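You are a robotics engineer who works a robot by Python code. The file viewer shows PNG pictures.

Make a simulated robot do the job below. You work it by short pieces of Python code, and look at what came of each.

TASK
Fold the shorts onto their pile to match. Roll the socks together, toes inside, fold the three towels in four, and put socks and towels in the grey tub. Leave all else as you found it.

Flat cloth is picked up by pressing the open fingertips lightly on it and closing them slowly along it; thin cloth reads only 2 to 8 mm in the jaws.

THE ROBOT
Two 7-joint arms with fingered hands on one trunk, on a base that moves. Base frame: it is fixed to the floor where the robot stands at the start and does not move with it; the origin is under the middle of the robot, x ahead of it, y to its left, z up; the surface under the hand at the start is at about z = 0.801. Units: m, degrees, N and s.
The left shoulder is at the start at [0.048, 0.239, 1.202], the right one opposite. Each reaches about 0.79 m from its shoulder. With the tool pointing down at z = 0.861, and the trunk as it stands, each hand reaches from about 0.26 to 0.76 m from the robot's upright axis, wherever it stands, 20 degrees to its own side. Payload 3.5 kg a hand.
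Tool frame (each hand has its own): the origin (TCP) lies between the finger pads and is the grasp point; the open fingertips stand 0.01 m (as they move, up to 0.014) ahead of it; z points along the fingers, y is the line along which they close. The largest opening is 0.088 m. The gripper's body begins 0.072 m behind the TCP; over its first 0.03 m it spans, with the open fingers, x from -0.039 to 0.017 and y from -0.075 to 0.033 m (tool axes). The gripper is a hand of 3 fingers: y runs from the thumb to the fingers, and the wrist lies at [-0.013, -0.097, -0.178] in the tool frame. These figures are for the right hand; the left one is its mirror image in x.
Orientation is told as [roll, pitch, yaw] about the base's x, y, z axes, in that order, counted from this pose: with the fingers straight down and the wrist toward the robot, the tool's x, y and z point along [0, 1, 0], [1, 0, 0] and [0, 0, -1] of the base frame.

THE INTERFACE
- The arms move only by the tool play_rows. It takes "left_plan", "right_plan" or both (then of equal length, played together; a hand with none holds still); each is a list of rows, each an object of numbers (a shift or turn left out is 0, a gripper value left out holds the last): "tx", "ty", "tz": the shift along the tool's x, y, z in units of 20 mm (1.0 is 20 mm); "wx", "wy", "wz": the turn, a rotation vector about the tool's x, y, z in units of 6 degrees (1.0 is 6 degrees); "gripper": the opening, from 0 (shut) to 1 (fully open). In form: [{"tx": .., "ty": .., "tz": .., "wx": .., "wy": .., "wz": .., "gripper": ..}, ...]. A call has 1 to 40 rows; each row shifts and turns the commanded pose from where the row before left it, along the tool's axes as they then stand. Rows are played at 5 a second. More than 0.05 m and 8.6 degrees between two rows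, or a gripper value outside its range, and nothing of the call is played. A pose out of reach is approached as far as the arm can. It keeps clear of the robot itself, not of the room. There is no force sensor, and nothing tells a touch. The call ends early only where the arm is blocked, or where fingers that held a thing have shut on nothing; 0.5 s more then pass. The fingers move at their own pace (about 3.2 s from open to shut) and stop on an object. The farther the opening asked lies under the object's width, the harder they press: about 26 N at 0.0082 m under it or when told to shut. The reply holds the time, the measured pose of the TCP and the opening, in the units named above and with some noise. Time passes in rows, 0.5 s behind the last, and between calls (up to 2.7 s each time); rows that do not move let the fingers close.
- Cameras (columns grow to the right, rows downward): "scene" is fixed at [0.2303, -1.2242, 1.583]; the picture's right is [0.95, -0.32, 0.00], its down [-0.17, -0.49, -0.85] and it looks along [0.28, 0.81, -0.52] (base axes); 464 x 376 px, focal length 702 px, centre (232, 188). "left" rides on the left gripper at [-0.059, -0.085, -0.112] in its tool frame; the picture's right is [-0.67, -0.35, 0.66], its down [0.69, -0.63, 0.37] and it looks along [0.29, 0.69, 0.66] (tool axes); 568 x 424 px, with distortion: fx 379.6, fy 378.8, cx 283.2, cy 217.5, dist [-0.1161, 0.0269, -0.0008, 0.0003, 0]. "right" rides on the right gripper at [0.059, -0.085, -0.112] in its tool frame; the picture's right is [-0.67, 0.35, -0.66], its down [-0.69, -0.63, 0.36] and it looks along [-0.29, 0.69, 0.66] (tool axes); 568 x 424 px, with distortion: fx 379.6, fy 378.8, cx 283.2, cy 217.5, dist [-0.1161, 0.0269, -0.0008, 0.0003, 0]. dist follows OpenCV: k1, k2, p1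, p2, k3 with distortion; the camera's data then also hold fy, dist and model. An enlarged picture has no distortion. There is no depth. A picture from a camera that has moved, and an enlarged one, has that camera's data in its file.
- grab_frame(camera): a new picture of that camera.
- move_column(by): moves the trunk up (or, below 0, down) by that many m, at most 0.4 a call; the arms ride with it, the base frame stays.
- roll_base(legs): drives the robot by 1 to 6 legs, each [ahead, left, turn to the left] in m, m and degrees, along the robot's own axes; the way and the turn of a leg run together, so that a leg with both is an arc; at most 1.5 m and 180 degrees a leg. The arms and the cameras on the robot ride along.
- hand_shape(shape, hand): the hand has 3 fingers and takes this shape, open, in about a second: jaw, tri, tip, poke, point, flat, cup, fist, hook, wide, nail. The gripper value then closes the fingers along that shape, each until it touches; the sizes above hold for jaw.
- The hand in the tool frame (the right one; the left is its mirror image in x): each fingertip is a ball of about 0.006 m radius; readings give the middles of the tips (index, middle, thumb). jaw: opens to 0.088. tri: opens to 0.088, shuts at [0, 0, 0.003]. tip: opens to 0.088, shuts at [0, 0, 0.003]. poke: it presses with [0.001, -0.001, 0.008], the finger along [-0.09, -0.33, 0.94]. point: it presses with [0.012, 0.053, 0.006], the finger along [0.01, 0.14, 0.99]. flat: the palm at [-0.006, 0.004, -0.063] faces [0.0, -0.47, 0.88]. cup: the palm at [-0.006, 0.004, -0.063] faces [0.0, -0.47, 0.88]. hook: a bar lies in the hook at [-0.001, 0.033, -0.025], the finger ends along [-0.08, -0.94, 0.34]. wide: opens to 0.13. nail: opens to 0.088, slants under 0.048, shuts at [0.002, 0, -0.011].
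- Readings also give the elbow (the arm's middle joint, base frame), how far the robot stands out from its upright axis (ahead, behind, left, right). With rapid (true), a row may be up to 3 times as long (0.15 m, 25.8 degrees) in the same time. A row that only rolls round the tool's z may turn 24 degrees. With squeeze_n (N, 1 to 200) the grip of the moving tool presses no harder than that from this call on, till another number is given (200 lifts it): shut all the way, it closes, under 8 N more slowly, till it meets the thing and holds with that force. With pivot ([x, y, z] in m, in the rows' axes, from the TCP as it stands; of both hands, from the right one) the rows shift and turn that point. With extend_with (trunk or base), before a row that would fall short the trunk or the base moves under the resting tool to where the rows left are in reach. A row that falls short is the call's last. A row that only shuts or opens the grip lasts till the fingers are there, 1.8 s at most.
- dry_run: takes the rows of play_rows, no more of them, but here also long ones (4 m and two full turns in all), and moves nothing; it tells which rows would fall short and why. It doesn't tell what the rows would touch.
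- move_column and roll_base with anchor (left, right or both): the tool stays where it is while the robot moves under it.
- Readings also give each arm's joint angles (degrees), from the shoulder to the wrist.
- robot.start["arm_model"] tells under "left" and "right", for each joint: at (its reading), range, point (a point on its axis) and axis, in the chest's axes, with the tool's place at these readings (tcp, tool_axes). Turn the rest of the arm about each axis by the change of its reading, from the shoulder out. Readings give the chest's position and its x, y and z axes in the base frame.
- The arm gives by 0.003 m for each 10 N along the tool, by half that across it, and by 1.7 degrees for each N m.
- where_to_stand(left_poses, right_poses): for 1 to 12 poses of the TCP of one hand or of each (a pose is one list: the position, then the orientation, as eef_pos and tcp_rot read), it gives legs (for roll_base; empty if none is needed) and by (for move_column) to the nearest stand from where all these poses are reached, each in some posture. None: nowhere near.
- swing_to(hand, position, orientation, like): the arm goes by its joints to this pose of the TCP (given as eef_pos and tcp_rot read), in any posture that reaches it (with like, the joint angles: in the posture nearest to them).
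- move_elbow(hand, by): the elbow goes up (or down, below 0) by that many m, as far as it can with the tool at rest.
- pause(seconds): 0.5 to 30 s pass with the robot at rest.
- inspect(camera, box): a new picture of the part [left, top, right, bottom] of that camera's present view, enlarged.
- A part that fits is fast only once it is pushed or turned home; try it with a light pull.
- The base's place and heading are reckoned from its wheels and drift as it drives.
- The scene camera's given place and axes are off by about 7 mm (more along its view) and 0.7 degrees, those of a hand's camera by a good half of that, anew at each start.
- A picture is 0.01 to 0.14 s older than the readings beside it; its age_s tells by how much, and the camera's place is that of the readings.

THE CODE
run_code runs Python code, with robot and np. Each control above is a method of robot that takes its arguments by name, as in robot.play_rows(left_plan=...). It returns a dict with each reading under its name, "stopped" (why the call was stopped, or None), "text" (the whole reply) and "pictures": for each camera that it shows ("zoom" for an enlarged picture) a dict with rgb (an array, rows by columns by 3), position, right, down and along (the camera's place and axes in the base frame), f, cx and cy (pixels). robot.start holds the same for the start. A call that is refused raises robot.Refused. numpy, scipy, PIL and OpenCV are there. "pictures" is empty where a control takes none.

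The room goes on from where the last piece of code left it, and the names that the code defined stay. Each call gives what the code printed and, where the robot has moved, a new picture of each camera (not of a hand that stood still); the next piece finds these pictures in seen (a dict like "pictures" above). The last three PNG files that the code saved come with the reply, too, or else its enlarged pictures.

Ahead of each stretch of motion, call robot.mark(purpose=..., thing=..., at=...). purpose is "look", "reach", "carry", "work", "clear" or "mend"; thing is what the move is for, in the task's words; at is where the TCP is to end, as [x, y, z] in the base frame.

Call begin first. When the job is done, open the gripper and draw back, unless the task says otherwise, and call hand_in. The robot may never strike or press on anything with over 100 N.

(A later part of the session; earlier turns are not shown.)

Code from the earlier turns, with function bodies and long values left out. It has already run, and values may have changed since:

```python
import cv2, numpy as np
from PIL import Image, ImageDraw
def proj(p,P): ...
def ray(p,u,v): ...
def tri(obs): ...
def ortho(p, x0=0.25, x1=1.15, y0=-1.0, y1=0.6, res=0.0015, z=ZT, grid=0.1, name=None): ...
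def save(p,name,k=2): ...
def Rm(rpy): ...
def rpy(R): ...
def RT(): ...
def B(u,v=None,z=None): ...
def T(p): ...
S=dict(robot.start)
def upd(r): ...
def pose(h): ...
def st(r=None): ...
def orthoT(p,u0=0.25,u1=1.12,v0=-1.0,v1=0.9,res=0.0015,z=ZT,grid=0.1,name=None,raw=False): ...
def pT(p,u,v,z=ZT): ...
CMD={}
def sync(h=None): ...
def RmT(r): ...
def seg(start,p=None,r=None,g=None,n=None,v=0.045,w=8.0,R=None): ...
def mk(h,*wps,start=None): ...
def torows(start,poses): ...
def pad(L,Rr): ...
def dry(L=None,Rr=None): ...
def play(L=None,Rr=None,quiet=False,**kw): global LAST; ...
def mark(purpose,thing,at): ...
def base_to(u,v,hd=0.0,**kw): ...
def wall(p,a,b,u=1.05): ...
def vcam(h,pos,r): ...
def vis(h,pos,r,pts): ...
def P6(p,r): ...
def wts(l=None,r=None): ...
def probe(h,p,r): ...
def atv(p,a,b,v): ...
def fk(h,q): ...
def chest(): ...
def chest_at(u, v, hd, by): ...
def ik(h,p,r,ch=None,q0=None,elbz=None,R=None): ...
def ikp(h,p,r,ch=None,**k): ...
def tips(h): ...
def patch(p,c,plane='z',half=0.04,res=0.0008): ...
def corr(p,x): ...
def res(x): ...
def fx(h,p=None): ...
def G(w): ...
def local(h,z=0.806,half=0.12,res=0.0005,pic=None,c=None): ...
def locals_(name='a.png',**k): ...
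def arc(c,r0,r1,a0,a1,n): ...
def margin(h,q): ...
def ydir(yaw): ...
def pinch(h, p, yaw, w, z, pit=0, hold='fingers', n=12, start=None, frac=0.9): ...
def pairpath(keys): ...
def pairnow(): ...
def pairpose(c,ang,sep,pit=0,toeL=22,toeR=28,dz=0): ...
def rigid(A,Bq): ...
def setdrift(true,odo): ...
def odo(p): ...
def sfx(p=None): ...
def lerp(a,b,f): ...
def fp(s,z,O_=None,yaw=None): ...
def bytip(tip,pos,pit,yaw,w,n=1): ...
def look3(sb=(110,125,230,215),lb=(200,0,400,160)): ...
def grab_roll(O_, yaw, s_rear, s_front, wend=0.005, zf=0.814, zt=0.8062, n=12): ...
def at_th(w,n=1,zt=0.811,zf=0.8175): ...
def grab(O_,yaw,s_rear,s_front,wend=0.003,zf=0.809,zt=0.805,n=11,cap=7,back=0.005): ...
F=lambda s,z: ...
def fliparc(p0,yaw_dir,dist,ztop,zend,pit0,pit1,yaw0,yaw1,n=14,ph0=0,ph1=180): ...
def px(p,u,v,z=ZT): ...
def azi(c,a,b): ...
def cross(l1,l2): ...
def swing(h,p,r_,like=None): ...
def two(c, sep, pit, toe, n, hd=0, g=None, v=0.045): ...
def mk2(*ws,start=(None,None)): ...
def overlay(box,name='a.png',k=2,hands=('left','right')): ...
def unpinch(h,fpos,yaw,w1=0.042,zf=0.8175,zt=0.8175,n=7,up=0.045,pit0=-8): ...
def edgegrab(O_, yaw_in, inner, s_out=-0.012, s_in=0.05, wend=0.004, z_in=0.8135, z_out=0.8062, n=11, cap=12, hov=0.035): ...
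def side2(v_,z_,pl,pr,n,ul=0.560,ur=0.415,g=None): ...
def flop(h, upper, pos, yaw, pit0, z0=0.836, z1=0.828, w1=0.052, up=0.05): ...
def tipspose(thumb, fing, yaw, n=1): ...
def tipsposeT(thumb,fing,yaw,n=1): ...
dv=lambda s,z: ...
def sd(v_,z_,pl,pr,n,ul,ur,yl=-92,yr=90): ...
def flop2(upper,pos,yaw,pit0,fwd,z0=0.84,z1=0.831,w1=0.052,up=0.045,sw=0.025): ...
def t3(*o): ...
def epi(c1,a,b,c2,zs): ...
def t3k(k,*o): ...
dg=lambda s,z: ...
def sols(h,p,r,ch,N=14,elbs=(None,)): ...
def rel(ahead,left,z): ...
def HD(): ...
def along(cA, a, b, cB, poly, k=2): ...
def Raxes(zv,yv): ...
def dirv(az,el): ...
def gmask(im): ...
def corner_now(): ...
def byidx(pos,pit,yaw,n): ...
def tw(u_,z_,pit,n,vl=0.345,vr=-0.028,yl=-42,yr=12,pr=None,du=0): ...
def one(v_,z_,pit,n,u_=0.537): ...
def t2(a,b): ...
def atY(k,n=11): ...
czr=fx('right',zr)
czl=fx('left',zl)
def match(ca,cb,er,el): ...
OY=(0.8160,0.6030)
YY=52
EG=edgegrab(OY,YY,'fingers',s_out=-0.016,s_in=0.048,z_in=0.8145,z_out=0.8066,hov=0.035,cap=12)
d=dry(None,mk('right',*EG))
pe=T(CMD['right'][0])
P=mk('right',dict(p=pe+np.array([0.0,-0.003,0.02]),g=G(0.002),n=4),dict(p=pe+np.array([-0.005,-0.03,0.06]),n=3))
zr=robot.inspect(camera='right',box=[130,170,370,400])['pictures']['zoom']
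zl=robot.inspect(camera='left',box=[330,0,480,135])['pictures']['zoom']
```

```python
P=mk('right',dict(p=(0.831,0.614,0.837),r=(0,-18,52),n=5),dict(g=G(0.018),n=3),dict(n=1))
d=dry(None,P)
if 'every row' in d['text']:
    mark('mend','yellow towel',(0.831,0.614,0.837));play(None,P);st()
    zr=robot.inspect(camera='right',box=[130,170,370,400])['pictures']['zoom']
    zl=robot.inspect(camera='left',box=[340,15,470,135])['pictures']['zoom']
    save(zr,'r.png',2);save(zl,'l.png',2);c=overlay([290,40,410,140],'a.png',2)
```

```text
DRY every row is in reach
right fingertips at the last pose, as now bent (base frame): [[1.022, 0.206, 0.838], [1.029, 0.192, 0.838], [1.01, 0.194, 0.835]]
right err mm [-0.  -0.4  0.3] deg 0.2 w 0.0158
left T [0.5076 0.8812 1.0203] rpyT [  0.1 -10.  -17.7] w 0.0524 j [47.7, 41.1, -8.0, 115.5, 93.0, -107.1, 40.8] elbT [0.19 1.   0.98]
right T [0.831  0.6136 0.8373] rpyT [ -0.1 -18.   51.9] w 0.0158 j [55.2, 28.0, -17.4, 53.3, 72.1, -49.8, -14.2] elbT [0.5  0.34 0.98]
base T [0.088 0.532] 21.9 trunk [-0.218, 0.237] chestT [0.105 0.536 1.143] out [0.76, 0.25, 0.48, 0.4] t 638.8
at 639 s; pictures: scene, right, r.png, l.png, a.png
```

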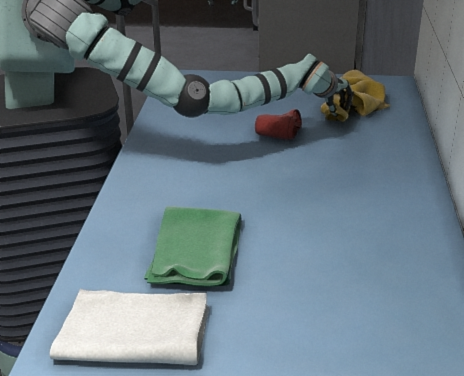

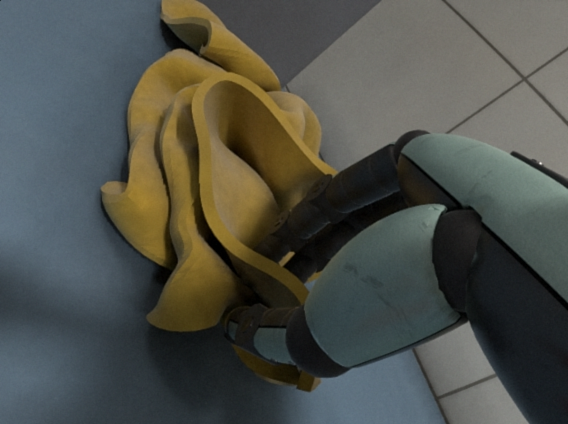

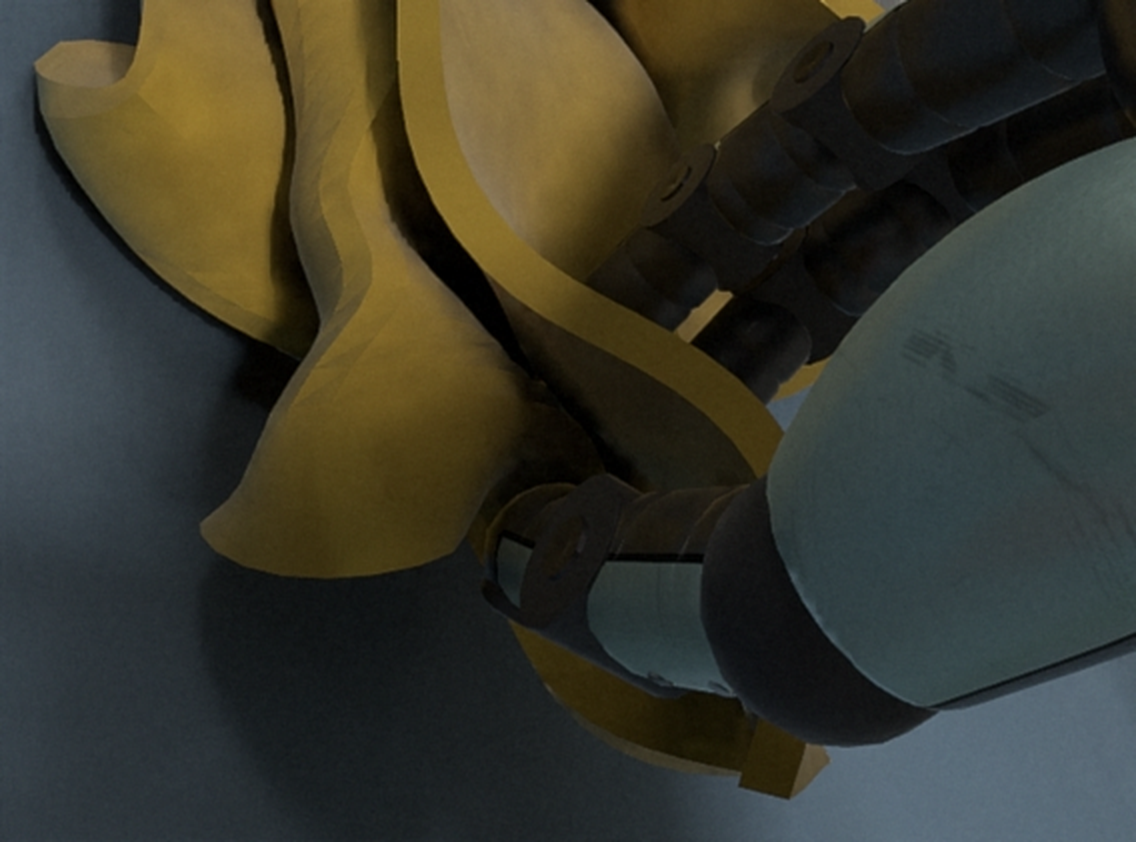

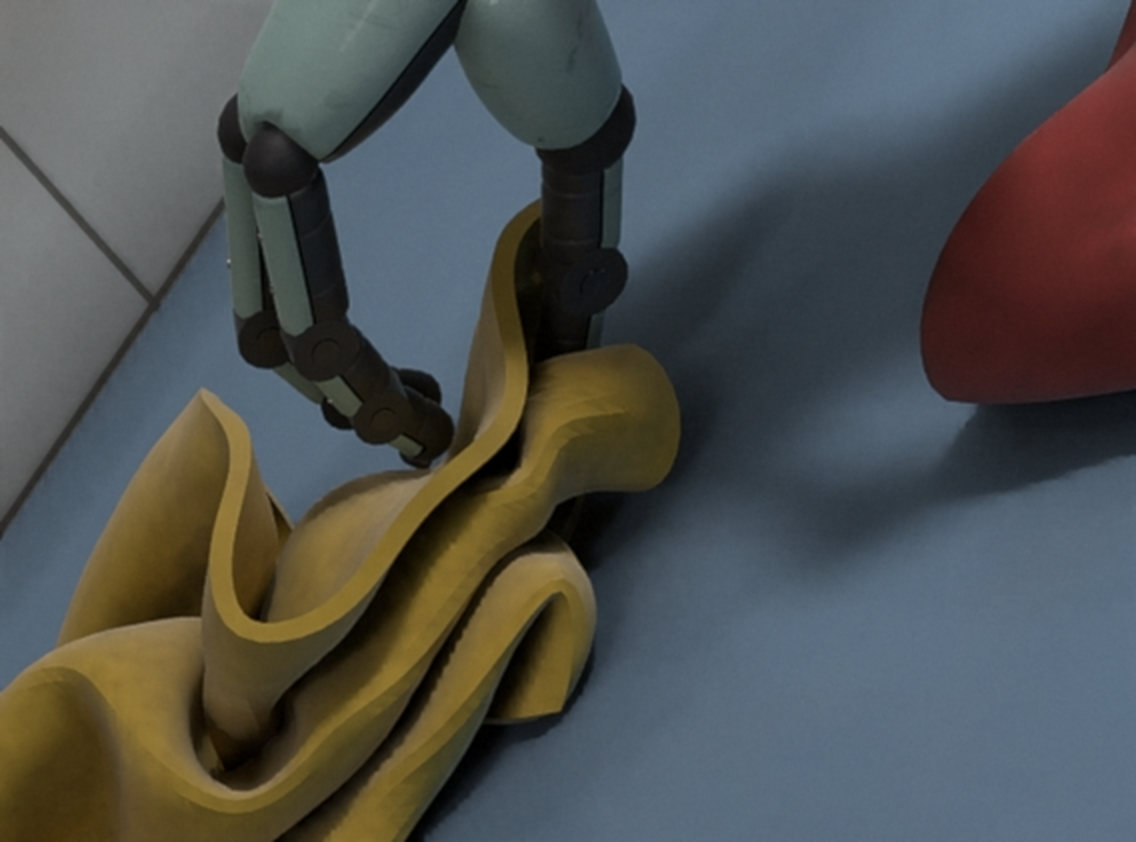

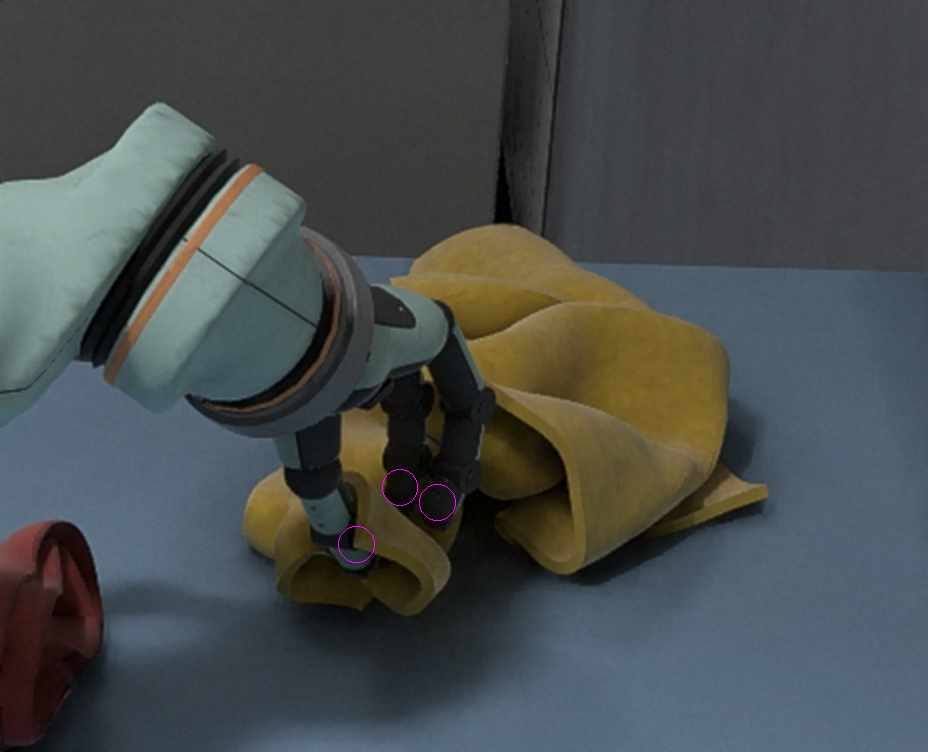

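```python
czr=fx('right',zr);czl=fx('left',zl)
def toolc(h,X):
    p,R=pose(h);return np.round((B(X)-p)@R,4)
def match(ca,cb,er,el,h='right'):
    el=np.array(el,float);ell=np.concatenate([np.linspace(el[i],el[i+1],15) for i in range(len(el)-1)])
    for a in er:
        best=min(((np.abs(np.array(tri([(ca,a[0]/2,a[1]/2),(cb,b[0]/2,b[1]/2)])[1],float)).sum(),tuple(b)) for b in ell))
        X=T(tri([(ca,a[0]/2,a[1]/2),(cb,best[1][0]/2,best[1][1]/2)])[0])
        print(a,np.round(best[1]),round(best[0],1),np.round(X,4),toolc(h,X))
match(czr,czl,[(420,100),(450,195),(520,275),(600,325),(680,365),(760,440)],[(535,208),(510,240),(505,290),(515,350),(515,410),(480,460),(430,500),(385,560),(340,605),(280,632)])
X=t3k(2,(czr,790,797),(c,358/2*2,480/2*2));print(toolc('right',X))
print(S['right_fingertips'])
```

```text
(420, 100) [466. 471.] 0.8 [0.8039 0.6426 0.843 ] [ 0.0392  0.0075 -0.0036]
(450, 195) [473. 466.] 0.3 [0.8116 0.6366 0.8371] [0.0294 0.0058 0.0021]
(520, 275) [437. 494.] 0.3 [0.8313 0.6363 0.8274] [0.0137 0.0142 0.015 ]
(600, 325) [331. 609.] 0.4 [0.8772 0.6505 0.8035] [-0.0135  0.0443  0.0499]
(680, 365) [508. 265.] 0.7 [0.8117 0.6051 0.8576] [ 0.0099 -0.0115 -0.0251]
(760, 440) [510. 240.] 11.6 [0.8181 0.5979 0.8577] [ 0.0004 -0.013  -0.0257]
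[0.816  0.572  0.8599] [[36.3, -31.6], [-6.2, 9.5]]
[-0.0139 -0.033  -0.0344]
[[0.0045, 0.0151, 0.0028], [-0.0105, 0.0154, 0.0041], [0.0002, -0.0156, 0.003]]
at 639 s; pictures: none, as the robot has not moved
```

```python
th=T(tips('right')[2]);print(th)
t1=th+ydir(52-90)*0.004+ydir(52)*0.002+[0,0,0.011]
W=[bytip('thumb',t1,-18,52,0.018,3)]+[bytip('thumb',t1,-18,52,w,1) for w in(0.014,0.01,0.006,0.002,0.001)]+[dict(n=2)]
P=mk('right',*W);mark('mend','yellow towel',W[-2]['p']);play(None,P);print(S['right_grip_width'])
pe=W[-2]['p']
mark('carry','yellow towel',pe+np.array([0,-0.03,0.04]))
play(None,mk('right',dict(p=pe+np.array([0,-0.03,0.04]),r=(0,-15,50),n=4)));st()
zr=robot.inspect(camera='right',box=[130,170,370,400])['pictures']['zoom']
zl=robot.inspect(camera='left',box=[330,0,480,135])['pictures']['zoom']
save(zr,'r.png',2);save(zl,'l.png',2);c=overlay([290,40,410,140],'a.png',2)
```

```text
[0.82224295 0.60279577 0.82962584]
right err mm [-0.1 -0.5  0. ] deg 0.1 w 0.0078
0.0078
right err mm [ 0.1 -0.5  0.2] deg 0.1 w 0.0068
left T [0.5077 0.8811 1.0202] rpyT [  0.1  -9.9 -17.7] w 0.0524 j [47.7, 41.1, -8.0, 115.5, 93.0, -107.1, 40.8] elbT [0.19 1.   0.98]
right T [0.83   0.5756 0.8857] rpyT [  0.  -15.1  49.9] w 0.0068 j [54.2, 35.0, -16.7, 64.1, 73.0, -61.1, -1.0] elbT [0.51 0.31 0.99]
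base T [0.088 0.532] 21.9 trunk [-0.218, 0.237] chestT [0.105 0.536 1.143] out [0.74, 0.25, 0.48, 0.43] t 642.6
at 643 s; pictures: scene, right, r.png, l.png, a.png
```

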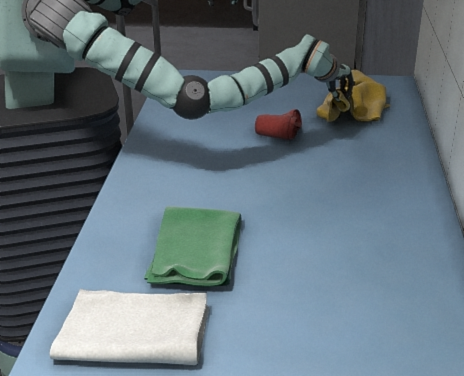

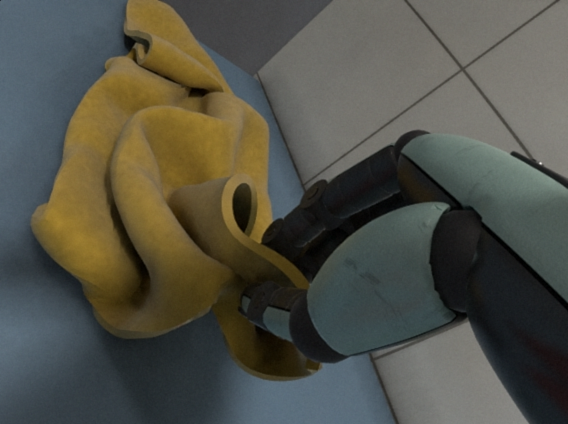

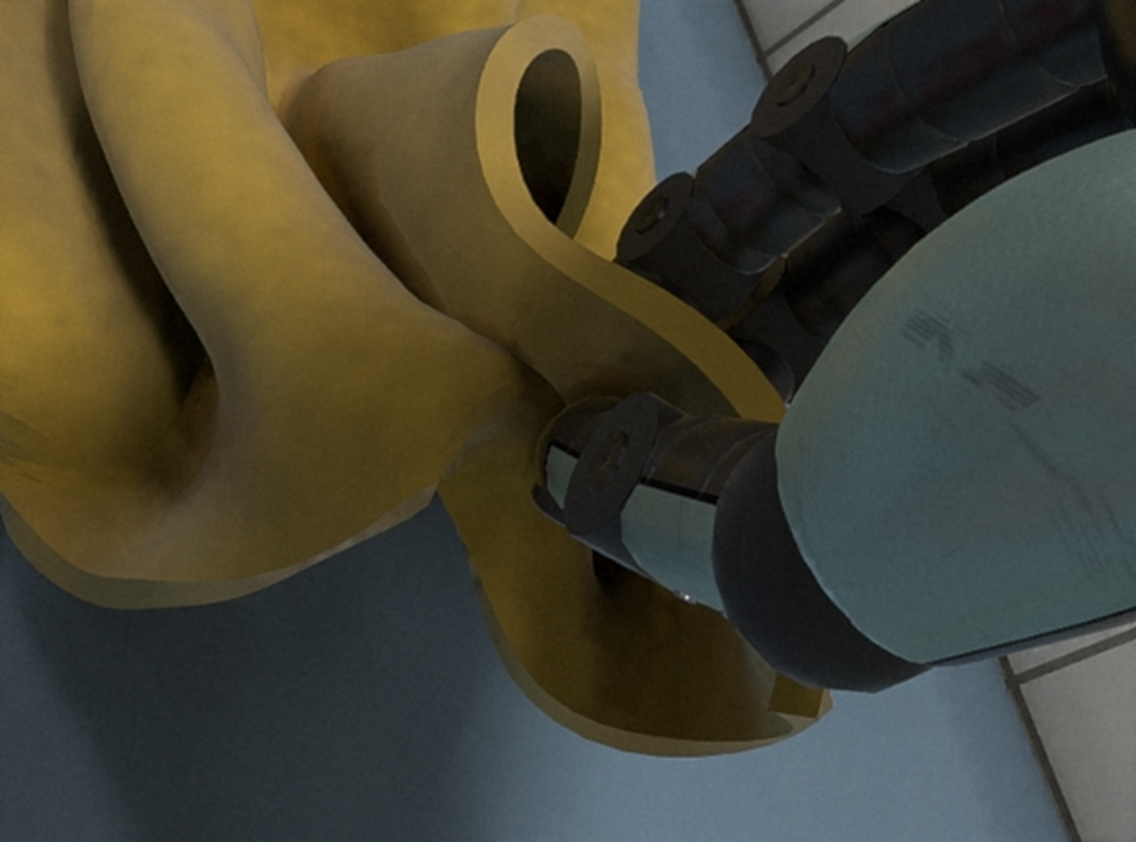

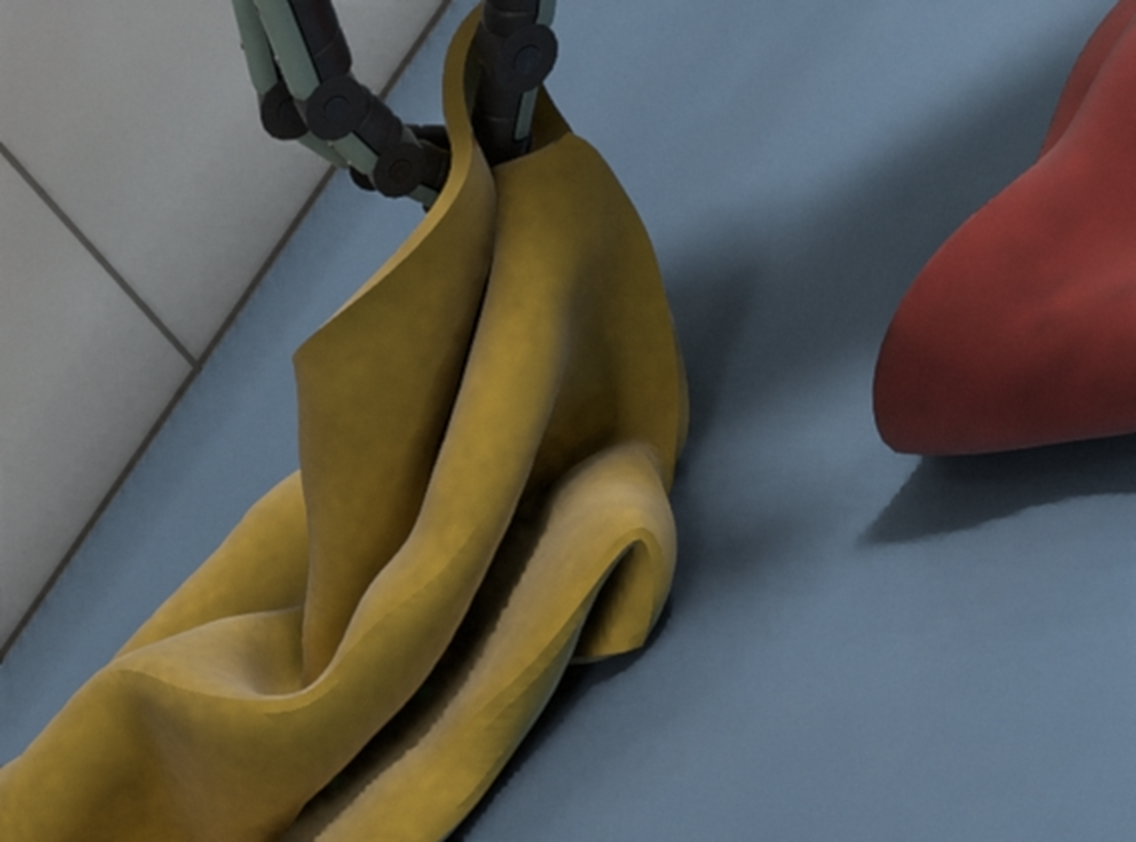

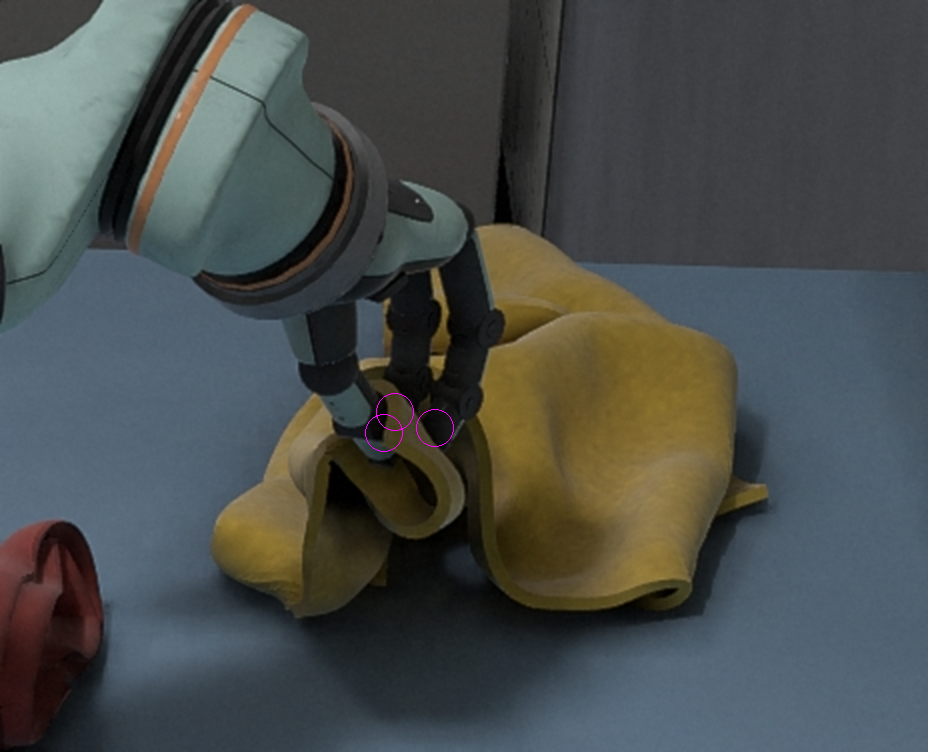

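```python
P=mk('right',dict(p=(0.83,0.52,0.93),r=(0,-18,45),n=4),dict(p=(0.80,0.42,0.99),r=(0,-25,35),n=6))
d=dry(None,P)
if 'every row' in d['text']:
    mark('carry','yellow towel',(0.80,0.42,0.99));play(None,P);st()
    pl_=robot.grab_frame(camera='left')['pictures']['left'];save(pl_,'l.png',2)
    pr_=robot.grab_frame(camera='right')['pictures']['right'];save(pr_,'r.png',2)
    c=overlay([240,0,420,160],'a.png',2)
```

```text
DRY every row is in reach
right fingertips at the last pose, as now bent (base frame): [[0.91, 0.042, 0.991], [0.913, 0.027, 0.991], [0.899, 0.035, 0.987]]
right err mm [ 0.1 -0.2  0.9] deg 0.4 w 0.0067
left T [0.5078 0.8808 1.0204] rpyT [  0.2  -9.9 -17.7] w 0.0524 j [47.7, 41.1, -8.0, 115.4, 92.9, -107.1, 40.7] elbT [0.19 1.   0.98]
right T [0.8001 0.4198 0.9909] rpyT [ -0.2 -24.7  35.1] w 0.0067 j [33.3, 55.6, -0.5, 96.9, 72.5, -64.2, 21.9] elbT [0.45 0.17 1.  ]
base T [0.088 0.532] 21.9 trunk [-0.218, 0.237] chestT [0.105 0.536 1.143] out [0.65, 0.25, 0.48, 0.54] t 645.7
at 646 s; pictures: scene, right, l.png, r.png, a.png
```

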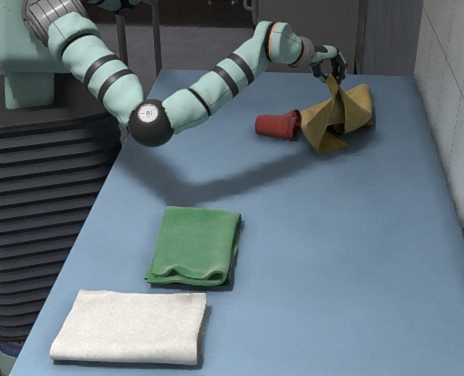

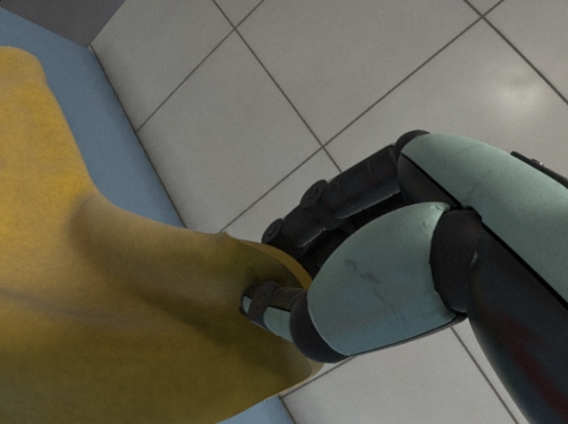

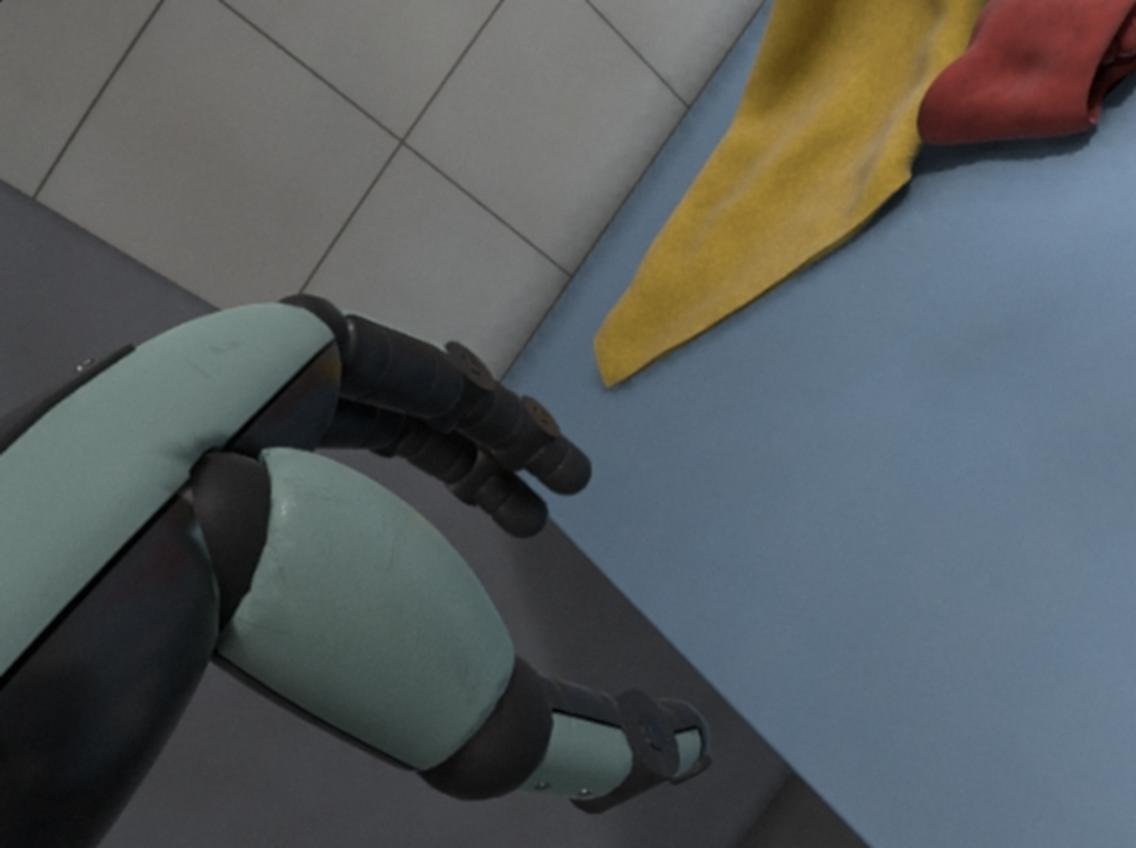

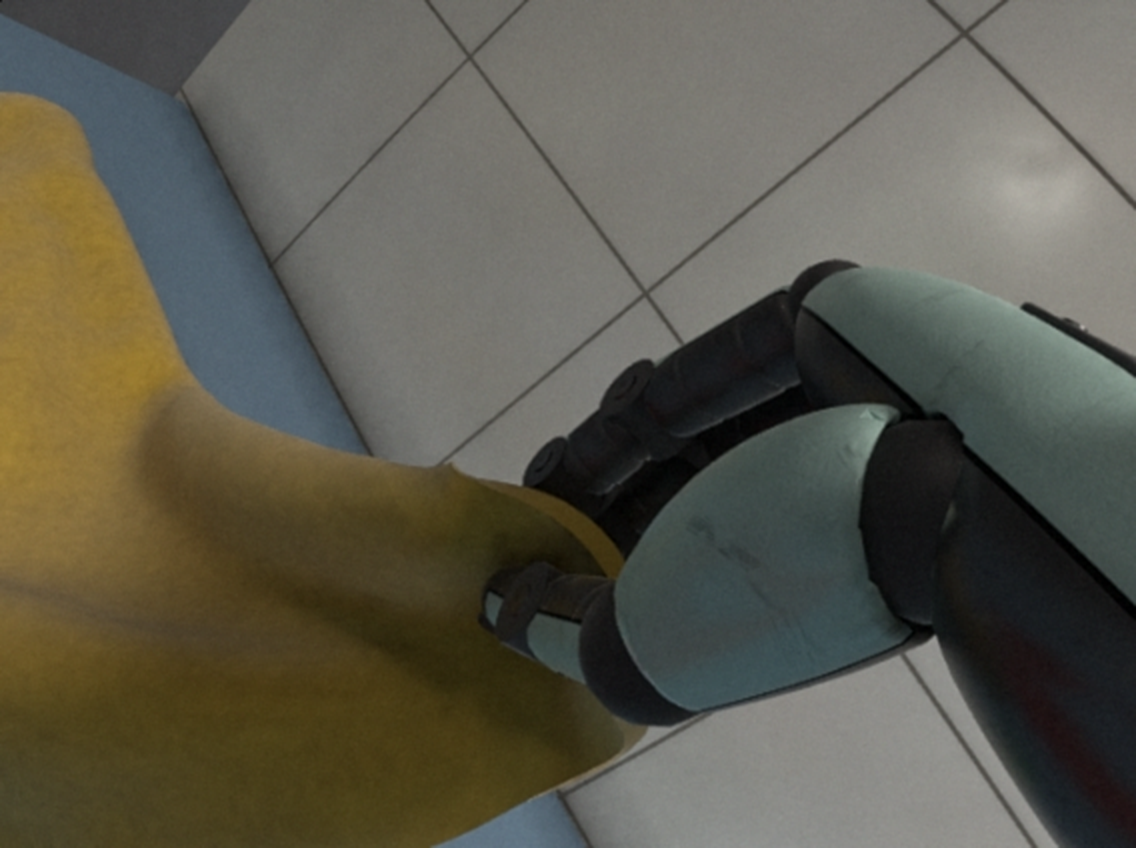

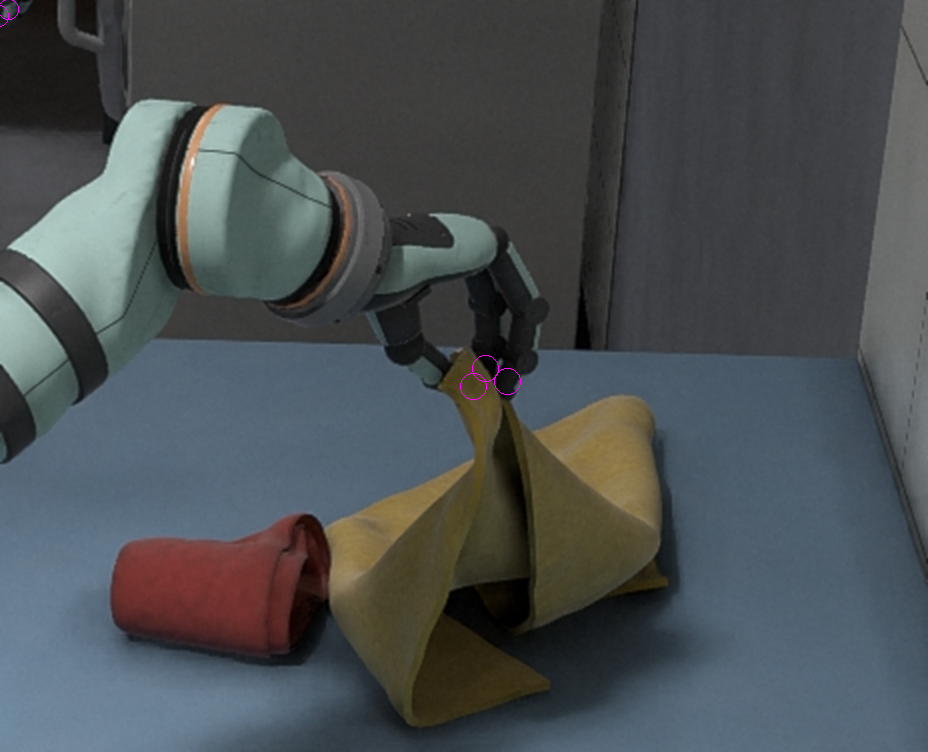

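```python
c=overlay([290,65,390,165],'a.png',2.2)
zs=c
print(c['rgb'].shape)
zl=robot.inspect(camera='left',box=[270,0,500,220])['pictures']['zoom'];save(zl,'l.png',2)
Image.fromarray(orthoT(fx('left',pl_),0.6,1.05,0.45,0.95,res=0.0005,z=0.806,grid=0.05)).save('b.png')
```

```text
(376, 464, 3)
at 646 s; pictures: a.png, l.png, b.png
```

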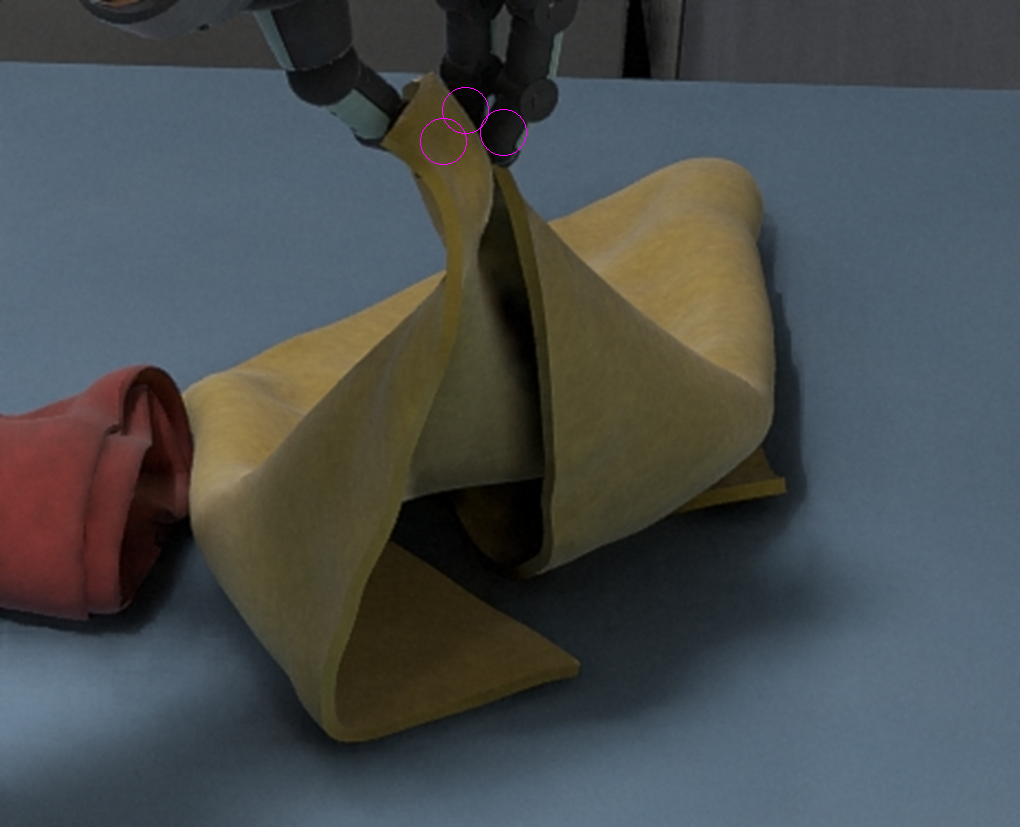

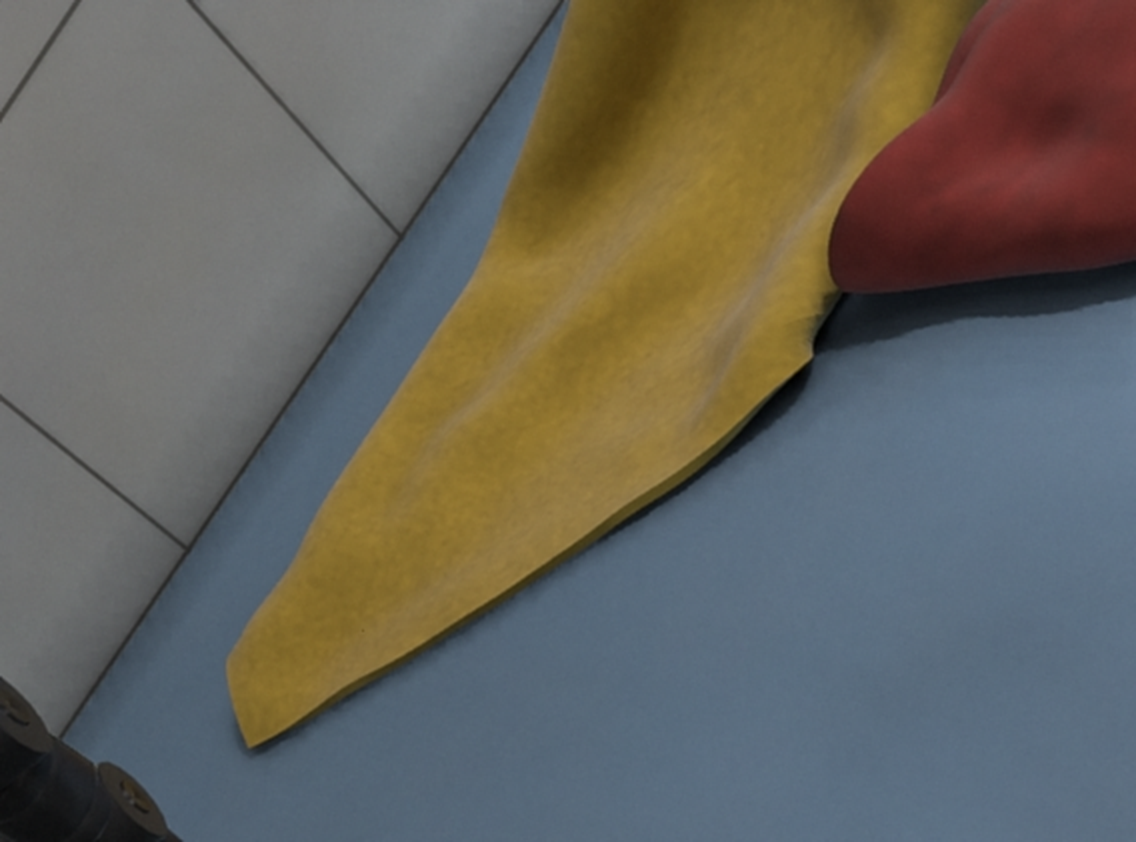

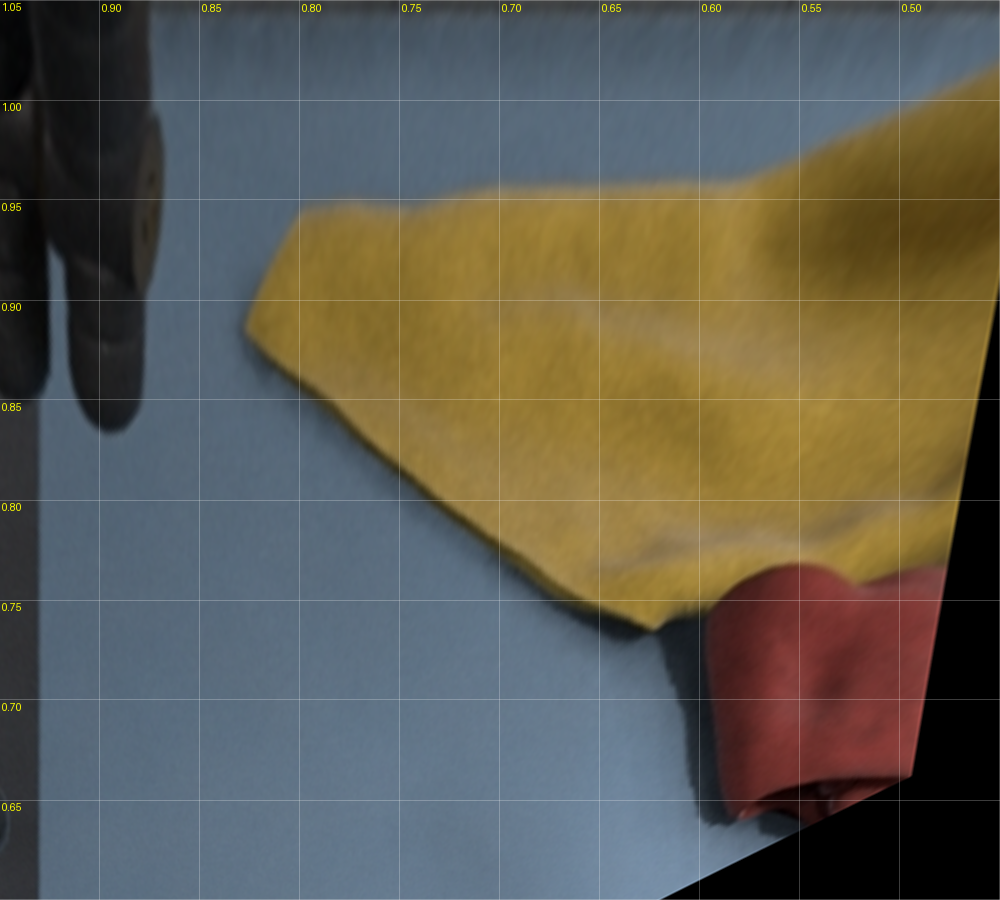

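```python
print('Y1',pT(zs,785/2.2,485/2.2,0.806),'Y3',pT(zs,578/2.2,665/2.2,0.806))
P=mk('right',dict(p=(0.83,0.38,1.08),r=(0,-30,28),n=5),dict(p=(0.83,0.33,1.15),r=(0,-35,20),n=5))
d=dry(None,P)
if 'every row' in d['text']:
    mark('carry','yellow towel',(0.83,0.33,1.15));play(None,P);st()
    pl_=robot.grab_frame(camera='left')['pictures']['left'];save(pl_,'l.png',2)
    c=overlay([250,10,420,180],'a.png',2.2)
```

```text
Y1 [0.9166 0.5938 0.806 ] Y3 [0.8489 0.4726 0.806 ]
DRY every row is in reach
right fingertips at the last pose, as now bent (base frame): [[0.9, -0.054, 1.153], [0.898, -0.069, 1.153], [0.888, -0.059, 1.147]]
right err mm [-0.  -0.3  0.6] deg 0.2 w 0.0067
left T [0.5079 0.8808 1.0202] rpyT [  0.2  -9.9 -17.7] w 0.0524 j [47.8, 41.2, -8.0, 115.4, 93.1, -107.1, 40.8] elbT [0.19 1.   0.98]
right T [0.83   0.3297 1.1506] rpyT [ -0.1 -35.1  19.9] w 0.0067 j [39.7, 66.5, 10.3, 95.4, 71.8, -71.3, 34.2] elbT [0.47 0.14 1.06]
base T [0.088 0.532] 21.9 trunk [-0.218, 0.237] chestT [0.105 0.536 1.142] out [0.63, 0.25, 0.48, 0.57] t 648.7
at 650 s; pictures: scene, right, l.png, a.png
```

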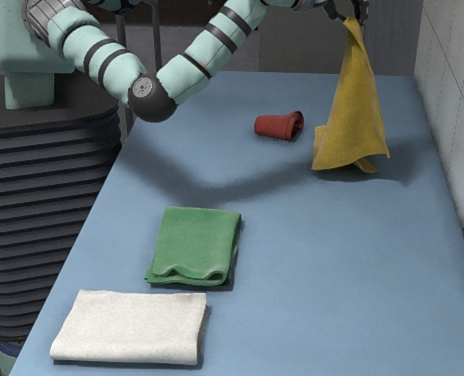

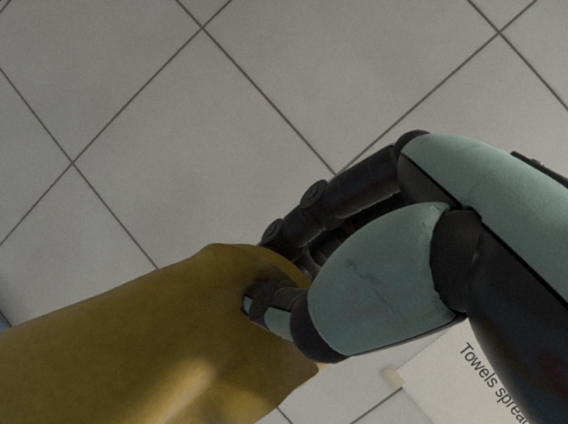

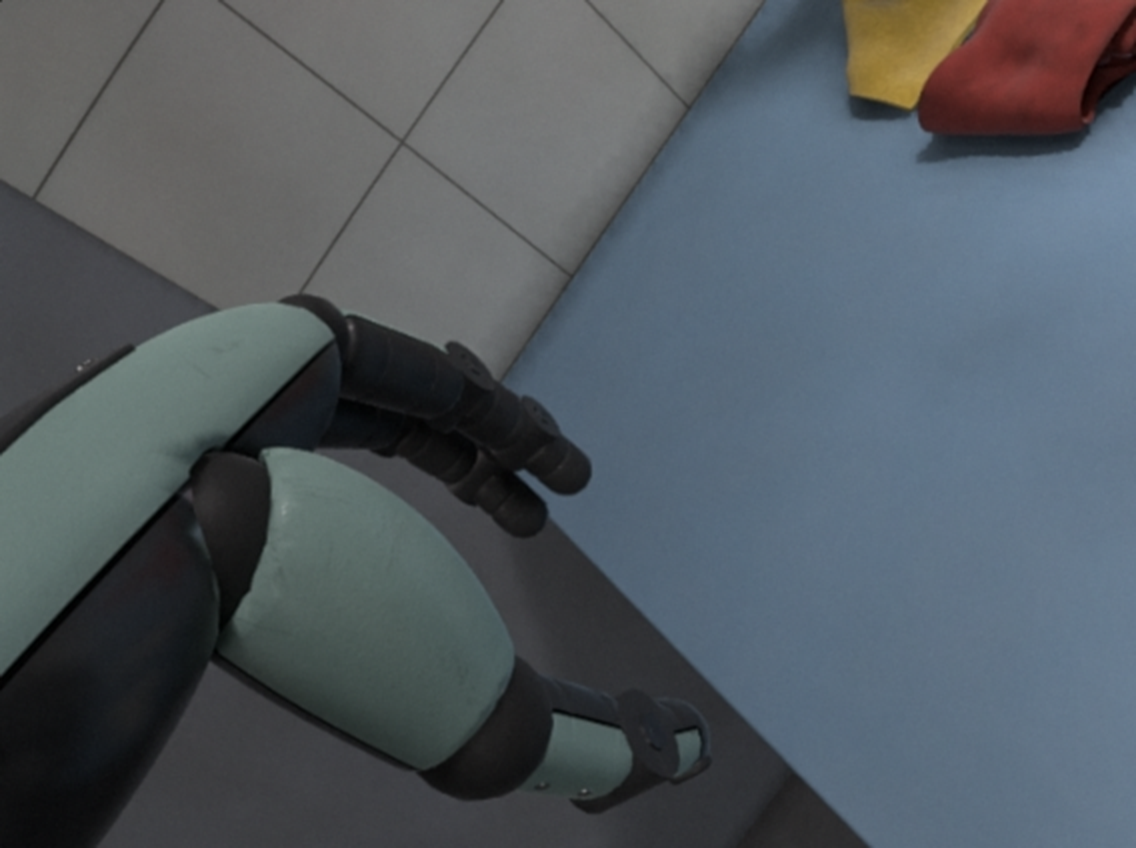

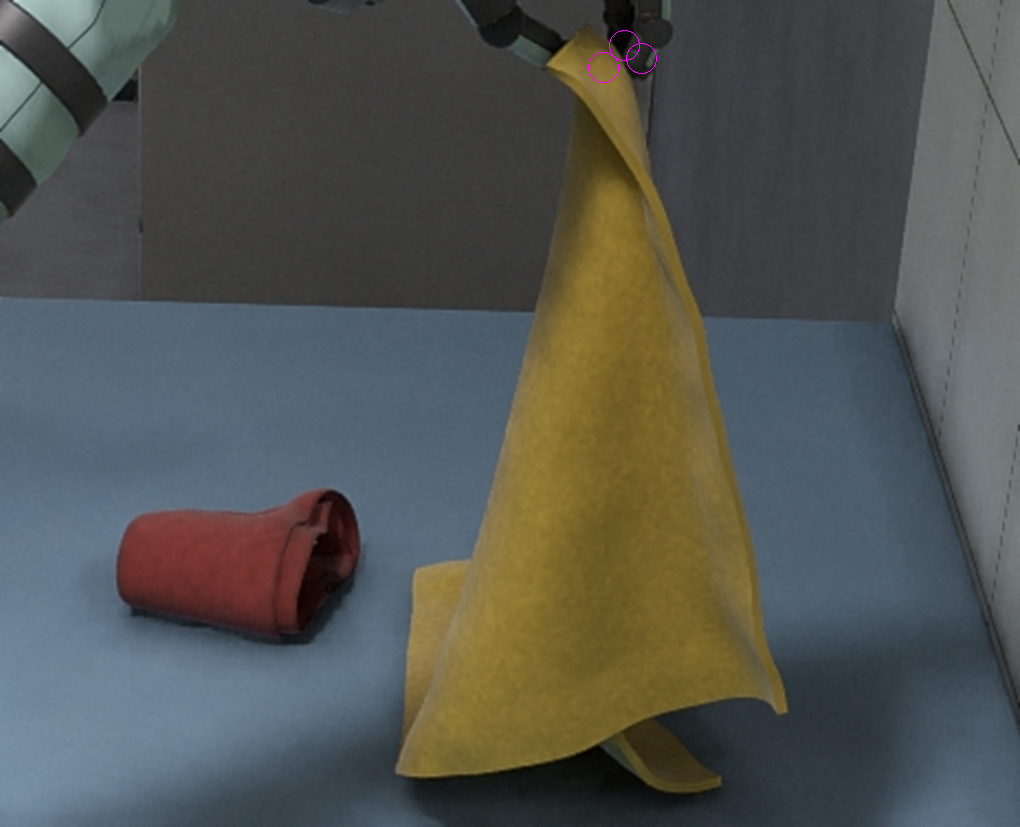

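```python
print('Y1',pT(c,718/2.2,780/2.2,0.806),'Y4',pT(c,415/2.2,572/2.2,0.806))
zn=robot.inspect(camera='right',box=[380,290,568,424])['pictures']['zoom'];save(zn,'n.png',1)
P=mk('right',dict(p=(0.77,0.24,1.17),r=(0,-28,12),n=4),dict(p=(0.69,0.17,1.17),r=(0,-20,5),n=4))
P2=mk('right',dict(p=(0.58,0.19,1.10),r=(0,-10,0),n=4),dict(p=(0.47,0.24,1.0),r=(0,0,0),n=5),start=P[-1])
d=dry(None,P+P2)
if 'every row' in d['text']:
    mark('carry','yellow towel',(0.69,0.17,1.17));play(None,P);st()
    c=overlay([200,10,400,210],'a.png',2.2)
```

```text
Y1 [0.908  0.3589 0.806 ] Y4 [0.7728 0.5615 0.806 ]
DRY right hand would fall short: row 15, 16, 17 (row 15: joint 4 at its end (1 is at the shoulder); short by 0.009 m and 1.0 degrees; the last pose is in reach with the trunk moved by -0.15 m; with extend_with the robot looks for a place from which the rows are in reach)
right fingertips at the last pose, as now bent (base frame): [[0.537, 0.016, 0.997], [0.531, 0.003, 0.997], [0.523, 0.016, 0.999]]
at 651 s; pictures: scene, n.png
```

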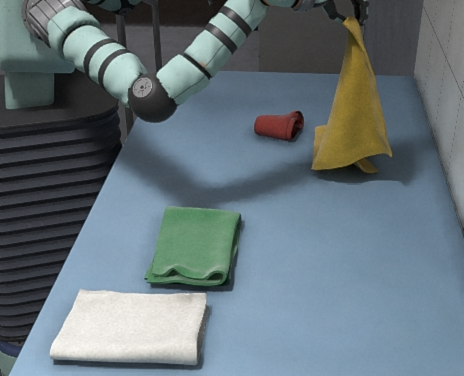

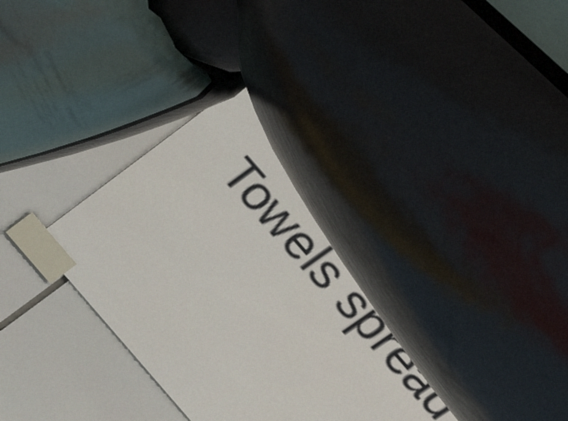

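```python
P2=mk('right',dict(p=(0.59,0.19,1.11),r=(0,-8,0),n=5),start=P[-1])
d=dry(None,P+P2)
if 'every row' in d['text']:
    mark('carry','yellow towel',(0.59,0.19,1.11));play(None,P+P2);st()
    c=overlay([190,20,390,220],'a.png',2.2)
```

```text
DRY every row is in reach
right fingertips at the last pose, as now bent (base frame): [[0.624, -0.081, 1.109], [0.618, -0.094, 1.109], [0.61, -0.081, 1.109]]
right err mm [ 0.  -0.1  0.9] deg 0.4 w 0.0063
left T [0.5077 0.8807 1.0204] rpyT [  0.2  -9.9 -17.7] w 0.0524 j [47.8, 41.1, -8.0, 115.3, 93.0, -107.1, 40.7] elbT [0.19 1.   0.98]
right T [0.59   0.1899 1.1109] rpyT [-0.2 -8.3  0. ] w 0.0063 j [-14.7, 72.7, 64.5, 127.0, 111.7, -118.6, 74.1] elbT [0.31 0.04 1.08]
base T [0.088 0.532] 21.9 trunk [-0.218, 0.237] chestT [0.104 0.535 1.142] out [0.57, 0.25, 0.48, 0.6] t 653.9
at 655 s; pictures: scene, right, a.png
```

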